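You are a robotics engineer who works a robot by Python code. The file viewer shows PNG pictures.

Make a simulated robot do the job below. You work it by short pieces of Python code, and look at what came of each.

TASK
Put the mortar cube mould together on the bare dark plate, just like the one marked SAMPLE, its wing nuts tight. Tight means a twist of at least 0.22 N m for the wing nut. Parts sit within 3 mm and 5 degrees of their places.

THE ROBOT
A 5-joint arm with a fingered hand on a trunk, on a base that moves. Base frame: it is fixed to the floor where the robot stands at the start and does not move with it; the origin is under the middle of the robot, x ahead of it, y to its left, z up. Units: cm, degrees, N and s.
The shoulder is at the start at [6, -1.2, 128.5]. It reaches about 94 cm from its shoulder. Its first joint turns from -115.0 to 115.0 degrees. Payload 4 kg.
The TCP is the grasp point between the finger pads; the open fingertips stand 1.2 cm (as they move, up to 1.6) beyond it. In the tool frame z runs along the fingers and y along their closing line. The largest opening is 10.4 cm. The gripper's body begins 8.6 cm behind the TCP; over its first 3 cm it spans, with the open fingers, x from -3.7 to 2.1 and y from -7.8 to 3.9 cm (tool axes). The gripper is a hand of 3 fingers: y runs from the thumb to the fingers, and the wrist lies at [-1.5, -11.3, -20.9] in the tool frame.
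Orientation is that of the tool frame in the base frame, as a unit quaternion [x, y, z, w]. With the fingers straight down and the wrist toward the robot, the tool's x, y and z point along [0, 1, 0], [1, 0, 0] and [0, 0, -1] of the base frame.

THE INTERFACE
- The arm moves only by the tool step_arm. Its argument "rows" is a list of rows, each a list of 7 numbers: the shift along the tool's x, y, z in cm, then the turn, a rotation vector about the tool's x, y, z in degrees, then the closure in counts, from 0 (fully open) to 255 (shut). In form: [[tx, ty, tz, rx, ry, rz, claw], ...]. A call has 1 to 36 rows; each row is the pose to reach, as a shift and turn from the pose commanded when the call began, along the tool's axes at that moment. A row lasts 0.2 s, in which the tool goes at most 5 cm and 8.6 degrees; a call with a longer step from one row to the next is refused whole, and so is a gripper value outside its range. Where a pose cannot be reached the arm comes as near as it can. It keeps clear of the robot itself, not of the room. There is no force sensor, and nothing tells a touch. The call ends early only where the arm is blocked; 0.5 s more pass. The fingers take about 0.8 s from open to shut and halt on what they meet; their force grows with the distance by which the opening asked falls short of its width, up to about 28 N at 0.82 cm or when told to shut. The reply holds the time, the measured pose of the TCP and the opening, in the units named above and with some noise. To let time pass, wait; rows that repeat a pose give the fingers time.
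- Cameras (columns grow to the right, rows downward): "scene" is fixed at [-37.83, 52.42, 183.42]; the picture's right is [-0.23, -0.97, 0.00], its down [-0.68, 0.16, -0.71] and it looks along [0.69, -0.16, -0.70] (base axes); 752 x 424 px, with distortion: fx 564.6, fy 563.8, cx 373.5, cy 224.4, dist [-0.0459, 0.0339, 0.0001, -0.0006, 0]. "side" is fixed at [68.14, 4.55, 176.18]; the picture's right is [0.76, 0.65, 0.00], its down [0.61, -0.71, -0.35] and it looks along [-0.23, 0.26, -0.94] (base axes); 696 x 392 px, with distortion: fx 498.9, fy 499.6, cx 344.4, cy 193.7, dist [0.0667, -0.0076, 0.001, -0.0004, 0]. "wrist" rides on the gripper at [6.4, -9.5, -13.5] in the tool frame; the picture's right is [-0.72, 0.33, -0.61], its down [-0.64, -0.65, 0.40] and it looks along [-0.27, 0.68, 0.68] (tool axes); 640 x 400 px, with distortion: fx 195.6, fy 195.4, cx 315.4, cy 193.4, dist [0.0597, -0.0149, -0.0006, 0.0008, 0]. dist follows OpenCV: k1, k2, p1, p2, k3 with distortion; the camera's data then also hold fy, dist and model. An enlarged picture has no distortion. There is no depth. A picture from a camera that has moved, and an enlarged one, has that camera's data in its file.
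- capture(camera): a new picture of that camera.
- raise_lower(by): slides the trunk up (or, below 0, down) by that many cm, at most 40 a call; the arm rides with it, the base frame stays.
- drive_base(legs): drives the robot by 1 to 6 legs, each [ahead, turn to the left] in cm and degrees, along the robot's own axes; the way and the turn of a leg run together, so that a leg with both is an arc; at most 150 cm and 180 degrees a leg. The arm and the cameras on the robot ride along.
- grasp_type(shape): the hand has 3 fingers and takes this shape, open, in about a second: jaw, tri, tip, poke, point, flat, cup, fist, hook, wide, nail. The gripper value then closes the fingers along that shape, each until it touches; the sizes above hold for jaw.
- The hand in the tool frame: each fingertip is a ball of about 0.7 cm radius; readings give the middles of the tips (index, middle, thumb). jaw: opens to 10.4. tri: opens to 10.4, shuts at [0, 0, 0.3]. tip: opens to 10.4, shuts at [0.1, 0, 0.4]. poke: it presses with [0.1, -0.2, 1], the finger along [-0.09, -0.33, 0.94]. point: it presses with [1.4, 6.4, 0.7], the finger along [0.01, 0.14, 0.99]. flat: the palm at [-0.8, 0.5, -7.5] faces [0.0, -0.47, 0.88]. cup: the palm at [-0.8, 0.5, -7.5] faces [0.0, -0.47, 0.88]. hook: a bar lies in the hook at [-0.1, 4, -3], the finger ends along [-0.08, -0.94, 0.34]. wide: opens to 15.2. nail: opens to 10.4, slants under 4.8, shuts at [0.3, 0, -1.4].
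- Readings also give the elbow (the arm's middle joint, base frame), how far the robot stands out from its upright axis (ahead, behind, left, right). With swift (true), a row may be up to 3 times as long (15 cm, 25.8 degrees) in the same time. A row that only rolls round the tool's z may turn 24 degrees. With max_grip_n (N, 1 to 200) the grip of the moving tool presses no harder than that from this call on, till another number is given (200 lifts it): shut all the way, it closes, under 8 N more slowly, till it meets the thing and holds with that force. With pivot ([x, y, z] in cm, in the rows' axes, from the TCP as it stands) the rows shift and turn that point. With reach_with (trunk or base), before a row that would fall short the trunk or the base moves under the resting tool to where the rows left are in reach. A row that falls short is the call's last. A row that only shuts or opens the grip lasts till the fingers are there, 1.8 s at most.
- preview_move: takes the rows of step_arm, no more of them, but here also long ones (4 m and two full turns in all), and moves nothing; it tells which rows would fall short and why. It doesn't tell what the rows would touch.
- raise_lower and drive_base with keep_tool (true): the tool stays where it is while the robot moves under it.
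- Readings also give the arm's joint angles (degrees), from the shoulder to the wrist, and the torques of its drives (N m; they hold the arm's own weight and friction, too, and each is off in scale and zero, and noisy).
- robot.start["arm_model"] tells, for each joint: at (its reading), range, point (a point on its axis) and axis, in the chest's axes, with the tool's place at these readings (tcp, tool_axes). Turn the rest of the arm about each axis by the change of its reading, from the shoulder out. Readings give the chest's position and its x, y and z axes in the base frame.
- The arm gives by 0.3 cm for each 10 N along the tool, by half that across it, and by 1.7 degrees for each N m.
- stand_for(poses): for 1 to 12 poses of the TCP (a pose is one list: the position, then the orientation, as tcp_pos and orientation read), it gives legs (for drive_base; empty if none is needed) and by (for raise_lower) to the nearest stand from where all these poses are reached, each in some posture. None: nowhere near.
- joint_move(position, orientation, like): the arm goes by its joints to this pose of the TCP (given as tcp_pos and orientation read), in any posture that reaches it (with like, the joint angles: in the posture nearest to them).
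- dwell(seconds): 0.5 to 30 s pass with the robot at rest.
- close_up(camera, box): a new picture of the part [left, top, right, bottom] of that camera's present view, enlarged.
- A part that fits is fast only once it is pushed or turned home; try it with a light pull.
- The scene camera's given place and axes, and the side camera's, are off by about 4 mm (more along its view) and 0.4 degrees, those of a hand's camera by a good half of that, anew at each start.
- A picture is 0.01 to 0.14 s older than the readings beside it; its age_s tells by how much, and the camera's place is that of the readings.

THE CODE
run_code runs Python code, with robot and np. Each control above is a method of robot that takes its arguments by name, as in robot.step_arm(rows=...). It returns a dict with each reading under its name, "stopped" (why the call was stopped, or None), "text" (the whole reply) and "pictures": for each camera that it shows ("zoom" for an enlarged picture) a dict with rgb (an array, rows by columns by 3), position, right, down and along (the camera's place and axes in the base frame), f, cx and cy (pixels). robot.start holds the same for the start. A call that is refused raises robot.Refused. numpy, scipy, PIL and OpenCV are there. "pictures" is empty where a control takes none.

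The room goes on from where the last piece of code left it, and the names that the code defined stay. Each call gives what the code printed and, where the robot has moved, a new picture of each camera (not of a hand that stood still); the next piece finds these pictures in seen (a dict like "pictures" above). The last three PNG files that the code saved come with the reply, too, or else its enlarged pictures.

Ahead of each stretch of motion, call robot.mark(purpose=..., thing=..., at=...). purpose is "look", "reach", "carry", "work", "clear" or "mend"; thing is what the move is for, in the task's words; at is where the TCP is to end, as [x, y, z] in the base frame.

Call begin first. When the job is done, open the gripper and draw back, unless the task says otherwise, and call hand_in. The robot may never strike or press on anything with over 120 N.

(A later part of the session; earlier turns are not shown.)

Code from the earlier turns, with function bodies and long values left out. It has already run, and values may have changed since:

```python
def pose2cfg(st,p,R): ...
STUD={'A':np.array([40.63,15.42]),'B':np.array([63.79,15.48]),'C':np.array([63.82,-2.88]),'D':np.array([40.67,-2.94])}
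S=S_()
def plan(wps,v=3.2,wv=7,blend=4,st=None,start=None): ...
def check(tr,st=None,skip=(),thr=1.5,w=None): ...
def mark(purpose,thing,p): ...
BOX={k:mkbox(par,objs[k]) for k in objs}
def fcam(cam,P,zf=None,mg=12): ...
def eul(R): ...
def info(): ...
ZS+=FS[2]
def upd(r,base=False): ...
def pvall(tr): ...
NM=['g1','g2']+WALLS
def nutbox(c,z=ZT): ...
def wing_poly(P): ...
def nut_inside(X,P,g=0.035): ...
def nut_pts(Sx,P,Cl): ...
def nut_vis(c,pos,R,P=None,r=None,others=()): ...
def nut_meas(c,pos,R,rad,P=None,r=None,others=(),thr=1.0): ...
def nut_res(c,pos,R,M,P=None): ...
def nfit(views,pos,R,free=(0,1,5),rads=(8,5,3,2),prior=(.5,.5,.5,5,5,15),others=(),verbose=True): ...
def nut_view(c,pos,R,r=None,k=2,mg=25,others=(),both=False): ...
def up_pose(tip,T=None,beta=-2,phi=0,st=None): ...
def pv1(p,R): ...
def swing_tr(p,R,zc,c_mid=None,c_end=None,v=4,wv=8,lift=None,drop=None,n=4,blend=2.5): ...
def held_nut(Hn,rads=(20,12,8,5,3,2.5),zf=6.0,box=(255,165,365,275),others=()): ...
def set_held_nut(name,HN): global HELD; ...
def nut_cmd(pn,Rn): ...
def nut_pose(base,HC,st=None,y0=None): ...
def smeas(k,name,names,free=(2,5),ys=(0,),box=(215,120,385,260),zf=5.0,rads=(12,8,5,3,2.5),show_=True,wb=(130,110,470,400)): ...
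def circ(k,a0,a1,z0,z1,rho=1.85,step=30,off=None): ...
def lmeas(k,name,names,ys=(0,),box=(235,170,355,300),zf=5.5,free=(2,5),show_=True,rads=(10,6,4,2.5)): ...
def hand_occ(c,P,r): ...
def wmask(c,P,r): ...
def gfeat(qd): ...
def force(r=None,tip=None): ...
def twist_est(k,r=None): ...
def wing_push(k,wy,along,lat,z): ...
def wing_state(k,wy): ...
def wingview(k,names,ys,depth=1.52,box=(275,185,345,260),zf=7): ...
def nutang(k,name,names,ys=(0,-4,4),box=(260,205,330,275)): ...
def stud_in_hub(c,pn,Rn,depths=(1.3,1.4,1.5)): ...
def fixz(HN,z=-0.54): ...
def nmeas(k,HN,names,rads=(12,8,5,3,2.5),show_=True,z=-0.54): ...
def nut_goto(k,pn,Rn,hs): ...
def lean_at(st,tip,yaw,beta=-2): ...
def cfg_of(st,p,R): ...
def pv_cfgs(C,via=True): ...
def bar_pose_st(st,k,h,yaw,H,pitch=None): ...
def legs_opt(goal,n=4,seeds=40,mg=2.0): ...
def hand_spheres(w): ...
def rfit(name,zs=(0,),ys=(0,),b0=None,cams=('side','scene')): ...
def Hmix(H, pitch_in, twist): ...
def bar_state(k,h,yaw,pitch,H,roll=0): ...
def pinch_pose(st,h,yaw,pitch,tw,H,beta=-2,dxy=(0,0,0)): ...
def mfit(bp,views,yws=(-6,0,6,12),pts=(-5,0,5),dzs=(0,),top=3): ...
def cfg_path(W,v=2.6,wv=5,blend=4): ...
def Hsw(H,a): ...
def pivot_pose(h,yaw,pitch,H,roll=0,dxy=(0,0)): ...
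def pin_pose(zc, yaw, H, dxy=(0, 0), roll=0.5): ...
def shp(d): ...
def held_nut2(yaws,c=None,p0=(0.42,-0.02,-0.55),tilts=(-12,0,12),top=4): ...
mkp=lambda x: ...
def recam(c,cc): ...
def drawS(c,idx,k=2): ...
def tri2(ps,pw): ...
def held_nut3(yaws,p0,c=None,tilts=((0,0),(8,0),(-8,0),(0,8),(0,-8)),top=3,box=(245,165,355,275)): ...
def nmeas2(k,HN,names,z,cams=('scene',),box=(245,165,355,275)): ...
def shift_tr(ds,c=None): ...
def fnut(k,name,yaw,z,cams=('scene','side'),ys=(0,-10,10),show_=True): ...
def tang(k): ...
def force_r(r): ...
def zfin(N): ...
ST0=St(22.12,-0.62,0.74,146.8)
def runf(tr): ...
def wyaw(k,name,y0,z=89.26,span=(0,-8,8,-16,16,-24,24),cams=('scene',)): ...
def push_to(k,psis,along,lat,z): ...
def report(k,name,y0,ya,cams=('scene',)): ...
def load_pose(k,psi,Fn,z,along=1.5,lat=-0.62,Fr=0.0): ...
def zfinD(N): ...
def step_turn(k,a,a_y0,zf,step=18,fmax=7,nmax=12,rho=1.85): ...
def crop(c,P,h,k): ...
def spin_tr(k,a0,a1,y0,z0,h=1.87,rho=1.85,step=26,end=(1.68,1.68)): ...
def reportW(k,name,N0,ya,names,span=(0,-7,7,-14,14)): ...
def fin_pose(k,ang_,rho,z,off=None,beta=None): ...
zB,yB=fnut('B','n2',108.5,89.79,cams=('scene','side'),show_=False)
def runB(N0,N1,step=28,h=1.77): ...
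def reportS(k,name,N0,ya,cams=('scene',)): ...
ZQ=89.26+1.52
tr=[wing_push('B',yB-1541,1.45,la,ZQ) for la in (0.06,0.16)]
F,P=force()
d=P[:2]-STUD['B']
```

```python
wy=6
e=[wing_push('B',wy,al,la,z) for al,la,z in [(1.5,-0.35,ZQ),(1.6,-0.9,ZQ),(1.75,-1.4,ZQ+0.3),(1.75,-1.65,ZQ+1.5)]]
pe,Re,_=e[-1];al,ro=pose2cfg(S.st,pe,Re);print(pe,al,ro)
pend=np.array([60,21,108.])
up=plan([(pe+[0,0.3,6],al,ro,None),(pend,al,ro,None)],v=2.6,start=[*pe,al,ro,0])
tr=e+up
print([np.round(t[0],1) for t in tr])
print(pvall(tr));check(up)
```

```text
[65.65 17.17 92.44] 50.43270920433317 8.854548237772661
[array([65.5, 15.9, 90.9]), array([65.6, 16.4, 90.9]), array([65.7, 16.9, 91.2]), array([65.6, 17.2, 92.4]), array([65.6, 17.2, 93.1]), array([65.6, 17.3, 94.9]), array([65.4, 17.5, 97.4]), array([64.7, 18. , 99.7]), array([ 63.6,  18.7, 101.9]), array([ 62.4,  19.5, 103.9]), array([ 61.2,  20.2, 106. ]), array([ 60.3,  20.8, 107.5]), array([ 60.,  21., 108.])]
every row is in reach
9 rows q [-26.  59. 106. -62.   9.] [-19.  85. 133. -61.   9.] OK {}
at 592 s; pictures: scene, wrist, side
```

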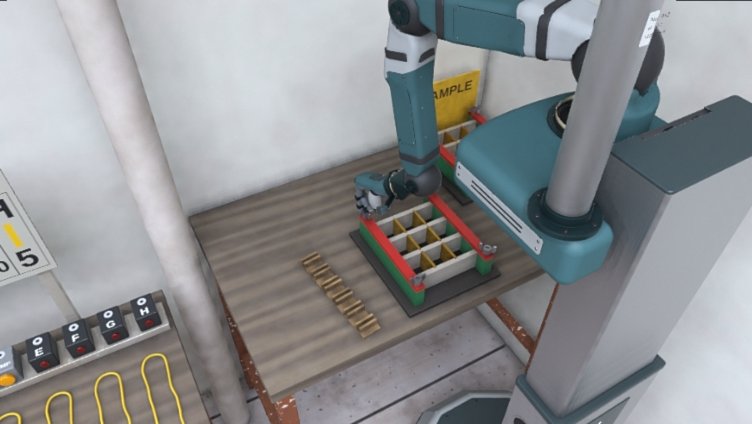

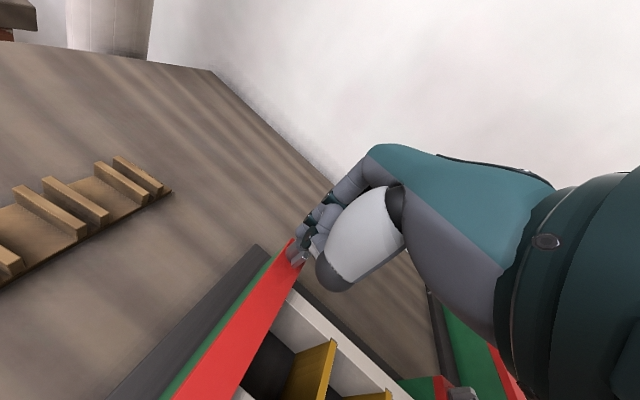

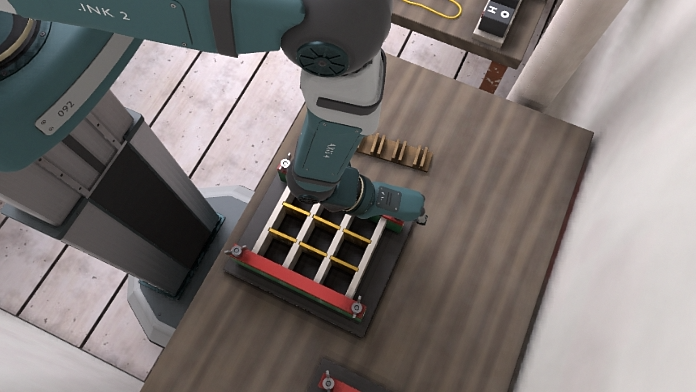

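```python
pend=np.array([58,31,108.])
up=plan([(pe+[0,0.4,7],al,ro,None),(pend,al,ro,None)],v=2.8,start=[*pe,al,ro,0])
tr=e+up
t=pvall(tr);print(t);ok=check(up)
if ok and t.startswith('every'):
    mark('clear','wing nut',pend)
    runf(tr);info()
    r=robot.grasp_type(shape='jaw');upd(r);S.c=0;S.st=ST0;info();print(r['stopped'])
```

```text
every row is in reach
11 rows q [-38.  59. 106. -62.   9.] [-19.  85. 126. -55.   9.] OK {}
t 595.9 St(22.12,-0.62,h=0.74,z=146.8) p [ 58.  31. 108.] meas-cmd [-0.    0.02  0.16] [0.02 0.09 0.06] w 0.0 q [-38.3  58.6 126.2 -55.3   8.8] tq [ -0.8  -12.03  -1.66  -0.91   0.21] tips [ 0.17  0.09  0.33 -0.93 -0.39 -4.72  0.61 -0.38 -4.14]
t 596.8 St(22.12,-0.62,h=0.74,z=146.8) p [ 58.  31. 108.] meas-cmd [-0.03  0.03  0.13] [-0.03  0.02 -0.21] w 9.59 q [-38.3  58.7 126.2 -55.4   8.9] tq [ -0.27 -12.09  -1.59  -0.92   0.13] tips [ 0.45  5.74  0.29 -1.08  5.45  0.39  0.08 -5.57  0.32]
None
at 597 s; pictures: scene, wrist, side
```

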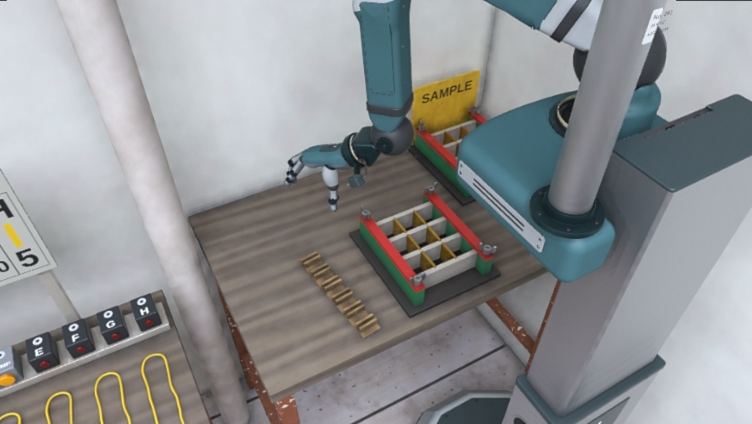

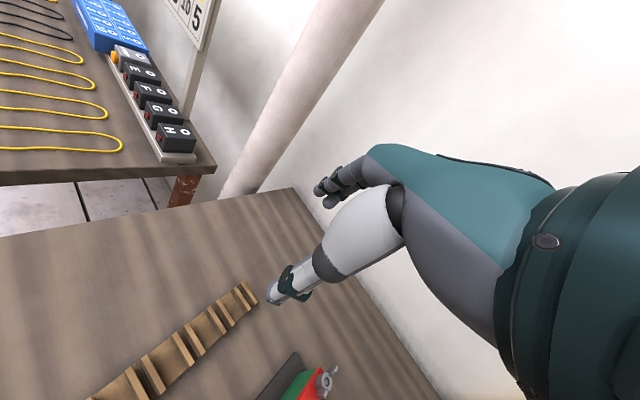

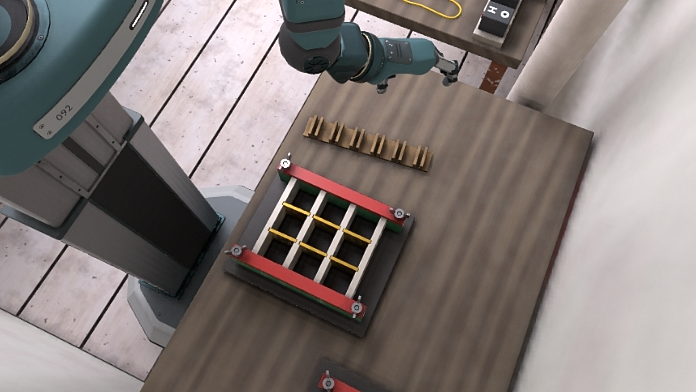

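```python
for k,nm,y in (('A','n1',-93.9),('B','n2',6),('C','n3',-82),('D','n4',-138.3)):
    print(k,end=' ');fnut(k,nm,y,89.25,ys=(0,-4,4),show_=False)
print(list(BOX.keys()));print(NM)
from PIL import Image
a=robot.close_up(camera='scene',box=[340,90,520,320])['pictures']['zoom']['rgb']
b=robot.close_up(camera='side',box=[210,135,430,345])['pictures']['zoom']['rgb']
Image.fromarray(a).save('a.png');Image.fromarray(b).save('b.png')
```

```text
A   fixed cams: z 89.271 yaw -94.1 inl 174
B   fixed cams: z 89.261 yaw 6.1 inl 197
C   fixed cams: z 89.276 yaw -81.5 inl 188
D   fixed cams: z 89.290 yaw -138.1 inl 182
['plate', 'g2', 'g1', 'e1', 'e2', 'm2', 'm1', 'd5', 'd0', 'd1', 'd2', 'd3', 'd4', 'r2', 'r1']
['g1', 'g2', 'e1', 'm1', 'm2', 'e2']
at 597 s; pictures: a.png, b.png
```

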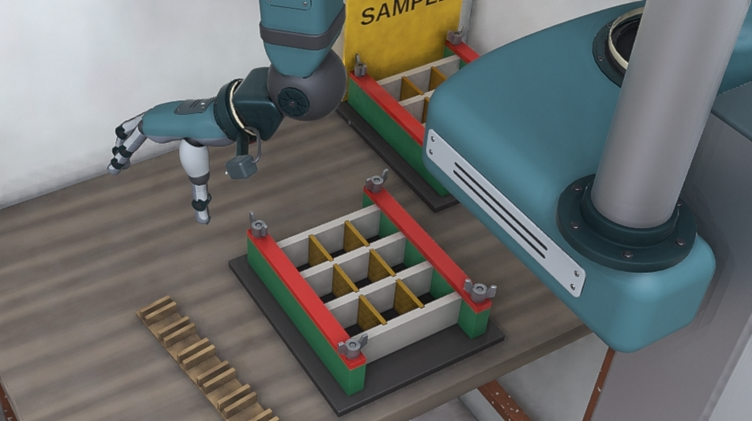

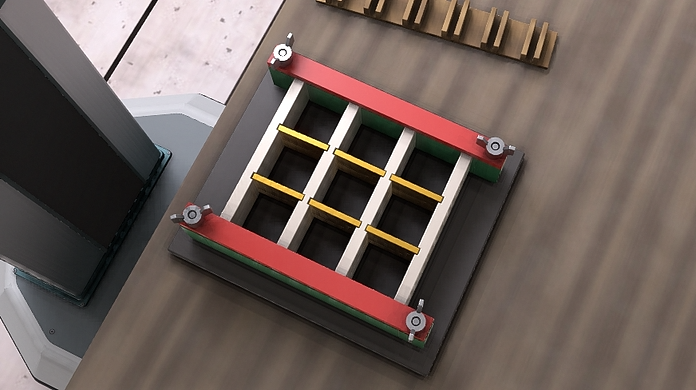

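```python
for k in ['g1','g2','e1','m1','m2','e2','d0','d1','d2','d3','d4','d5','r1','r2']:
    try:
        print(k,'stored',np.round(BOX[k][0],2),np.round(eul(BOX[k][1]),1),np.round(BOX[k][2],2))
        vs,b=rfit(k,b0=BOX[k]);print('     diff',np.round(b[0]-BOX[k][0],2))
    except Exception as ex: print(k,ex)
a=robot.close_up(camera='scene',box=[345,175,505,320])['pictures']['zoom']['rgb']
b=robot.close_up(camera='scene',box=[405,95,505,205])['pictures']['zoom']['rgb']
Image.fromarray(a).save('a.png');Image.fromarray(b).save('b.png')
```

```text
g1 stored [52.65 -2.78 85.72] [-179.9    0.     0. ] [25.95  2.19  4.89]
  rfit 278 [52.57 -2.73 85.82] [-179.94    0.15    1.05]
     diff [-0.08  0.05  0.1 ]
g2 stored [52.57 15.71 85.72] [ 0.  -0.1 -0.1] [25.95  2.19  4.89]
  rfit 306 [52.52 15.61 85.78] [-0.06  0.07 -0.16]
     diff [-0.05 -0.1   0.06]
e1 stored [43.25  6.35 85.72] [90.3  0.   0. ] [16.93  1.18  4.89]
  rfit 192 [43.24  6.33 85.75] [90.38 -0.04 -0.13]
     diff [-0.   -0.02  0.03]
m1 stored [49.5   6.45 85.72] [-89.8   0.    0. ] [16.93  1.18  4.89]
  rfit 198 [49.48  6.46 85.75] [-89.71  -0.06   0.12]
     diff [-0.02  0.01  0.03]
m2 stored [55.69  6.45 85.72] [-89.7   0.    0. ] [16.93  1.18  4.89]
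  rfit 220 [55.69  6.44 85.75] [-89.62  -0.04   0.13]
     diff [ 0.01 -0.01  0.03]
e2 stored [61.88  6.49 85.72] [-89.7   0.    0. ] [16.93  1.18  4.89]
  rfit 218 [61.89  6.48 85.76] [-89.67   0.05   0.22]
     diff [ 0.02 -0.01  0.04]
d0 stored [58.92  9.28 85.72] [-0.  0.  0.] [5.44 0.58 4.89]
  rfit 152 [58.72  9.28 85.77] [-0.26  0.6   0.16]
     diff [-0.19 -0.01  0.05]
d1 stored [46.42  9.21 85.72] [1.4 0.  0. ] [5.44 0.58 4.89]
  rfit 111 [46.33  9.19 85.75] [1.34 0.08 0.05]
     diff [-0.1  -0.02  0.03]
d2 stored [52.58  9.26 85.72] [-0.2  0.   0. ] [5.44 0.58 4.89]
  rfit 138 [52.54  9.25 85.77] [-0.52  0.8  -0.13]
     diff [-0.04 -0.01  0.05]
d3 stored [58.89  3.68 85.72] [0.1 0.  0. ] [5.44 0.58 4.89]
  rfit 158 [58.71  3.68 85.76] [0.13 0.18 0.16]
     diff [-0.18 -0.    0.04]
d4 stored [52.71  3.65 85.72] [0.3 0.  0. ] [5.44 0.58 4.89]
  rfit 156 [52.51  3.65 85.76] [ 0.32  0.2  -0.01]
     diff [-0.2  -0.01  0.04]
d5 stored [46.4   3.64 85.72] [1.1 0.  0. ] [5.44 0.58 4.89]
  rfit 129 [46.31  3.65 85.77] [0.31 0.54 0.09]
     diff [-0.09  0.01  0.05]
r1 stored [52.56 15.65 88.72] [-0.1  0.   0. ] [25.96  2.19  0.91]
  rfit 344 [52.53 15.61 88.71] [-0.08 -0.09 -1.99]
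     diff [-0.03 -0.04 -0.01]
r2 stored [52.55 -2.69 88.72] [0. 0. 0.] [25.96  2.19  0.91]
  rfit 285 [52.63 -2.68 88.73] [ 0.07  0.03 -0.27]
     diff [0.08 0.01 0.01]
at 597 s; pictures: a.png, b.png
```

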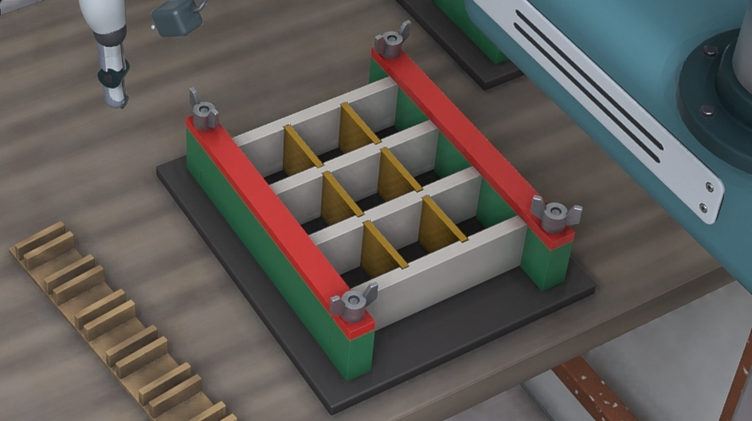

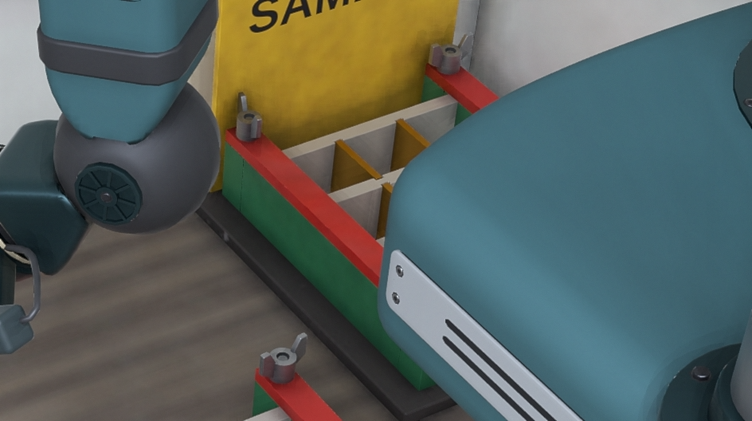

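```python
s0=robot.start['pictures']
n1=robot.capture(camera='scene')['pictures']['scene']['rgb'];n2=robot.capture(camera='side')['pictures']['side']['rgb']
Image.fromarray(np.vstack([s0['scene']['rgb'],n1])).save('a.png')
Image.fromarray(np.vstack([s0['side']['rgb'],n2])).save('b.png')
Image.fromarray(s0['scene']['rgb'][90:220,395:560]).resize((990,780),Image.LANCZOS).save('c.png')
```

```text
at 597 s; pictures: a.png, b.png, c.png
```

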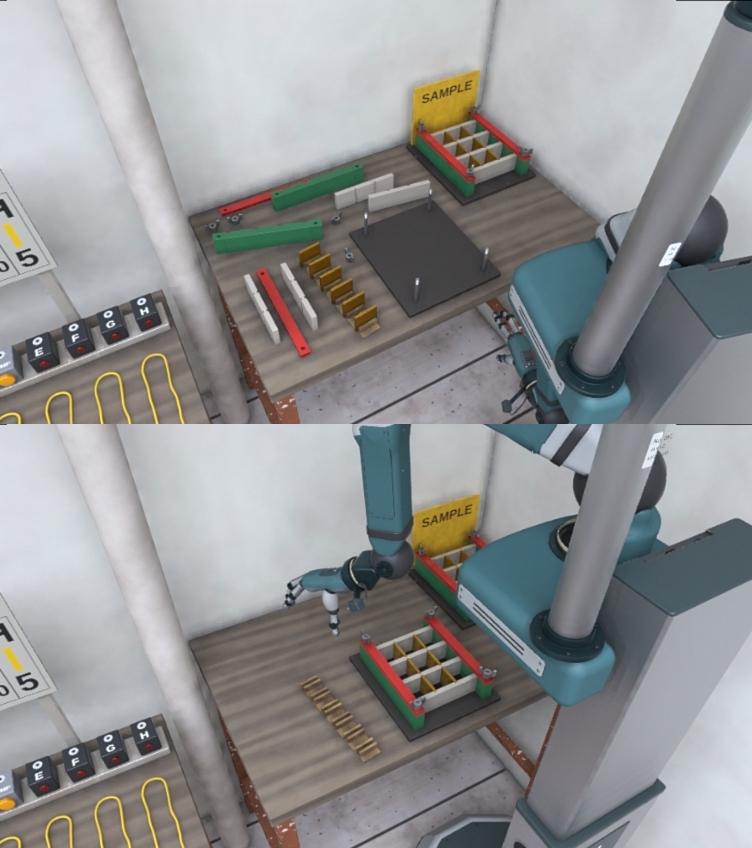

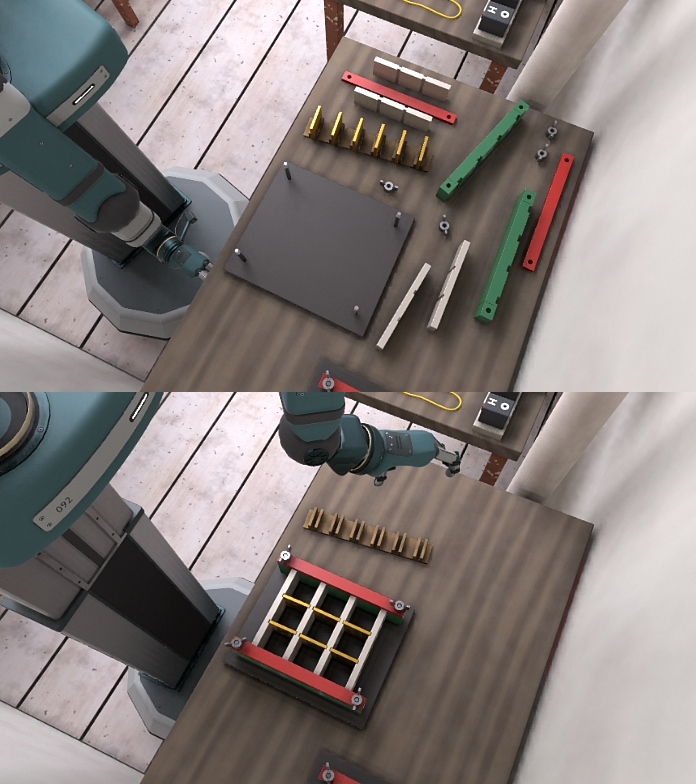

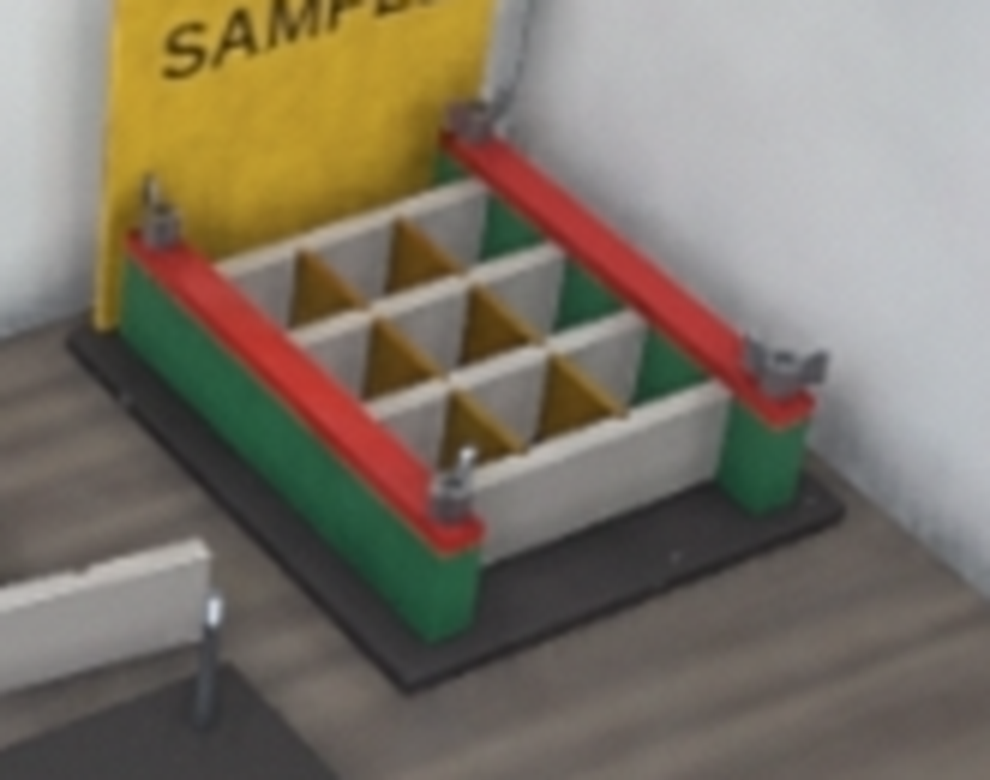

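Request:
hand_in()

```text
Handed in.
```

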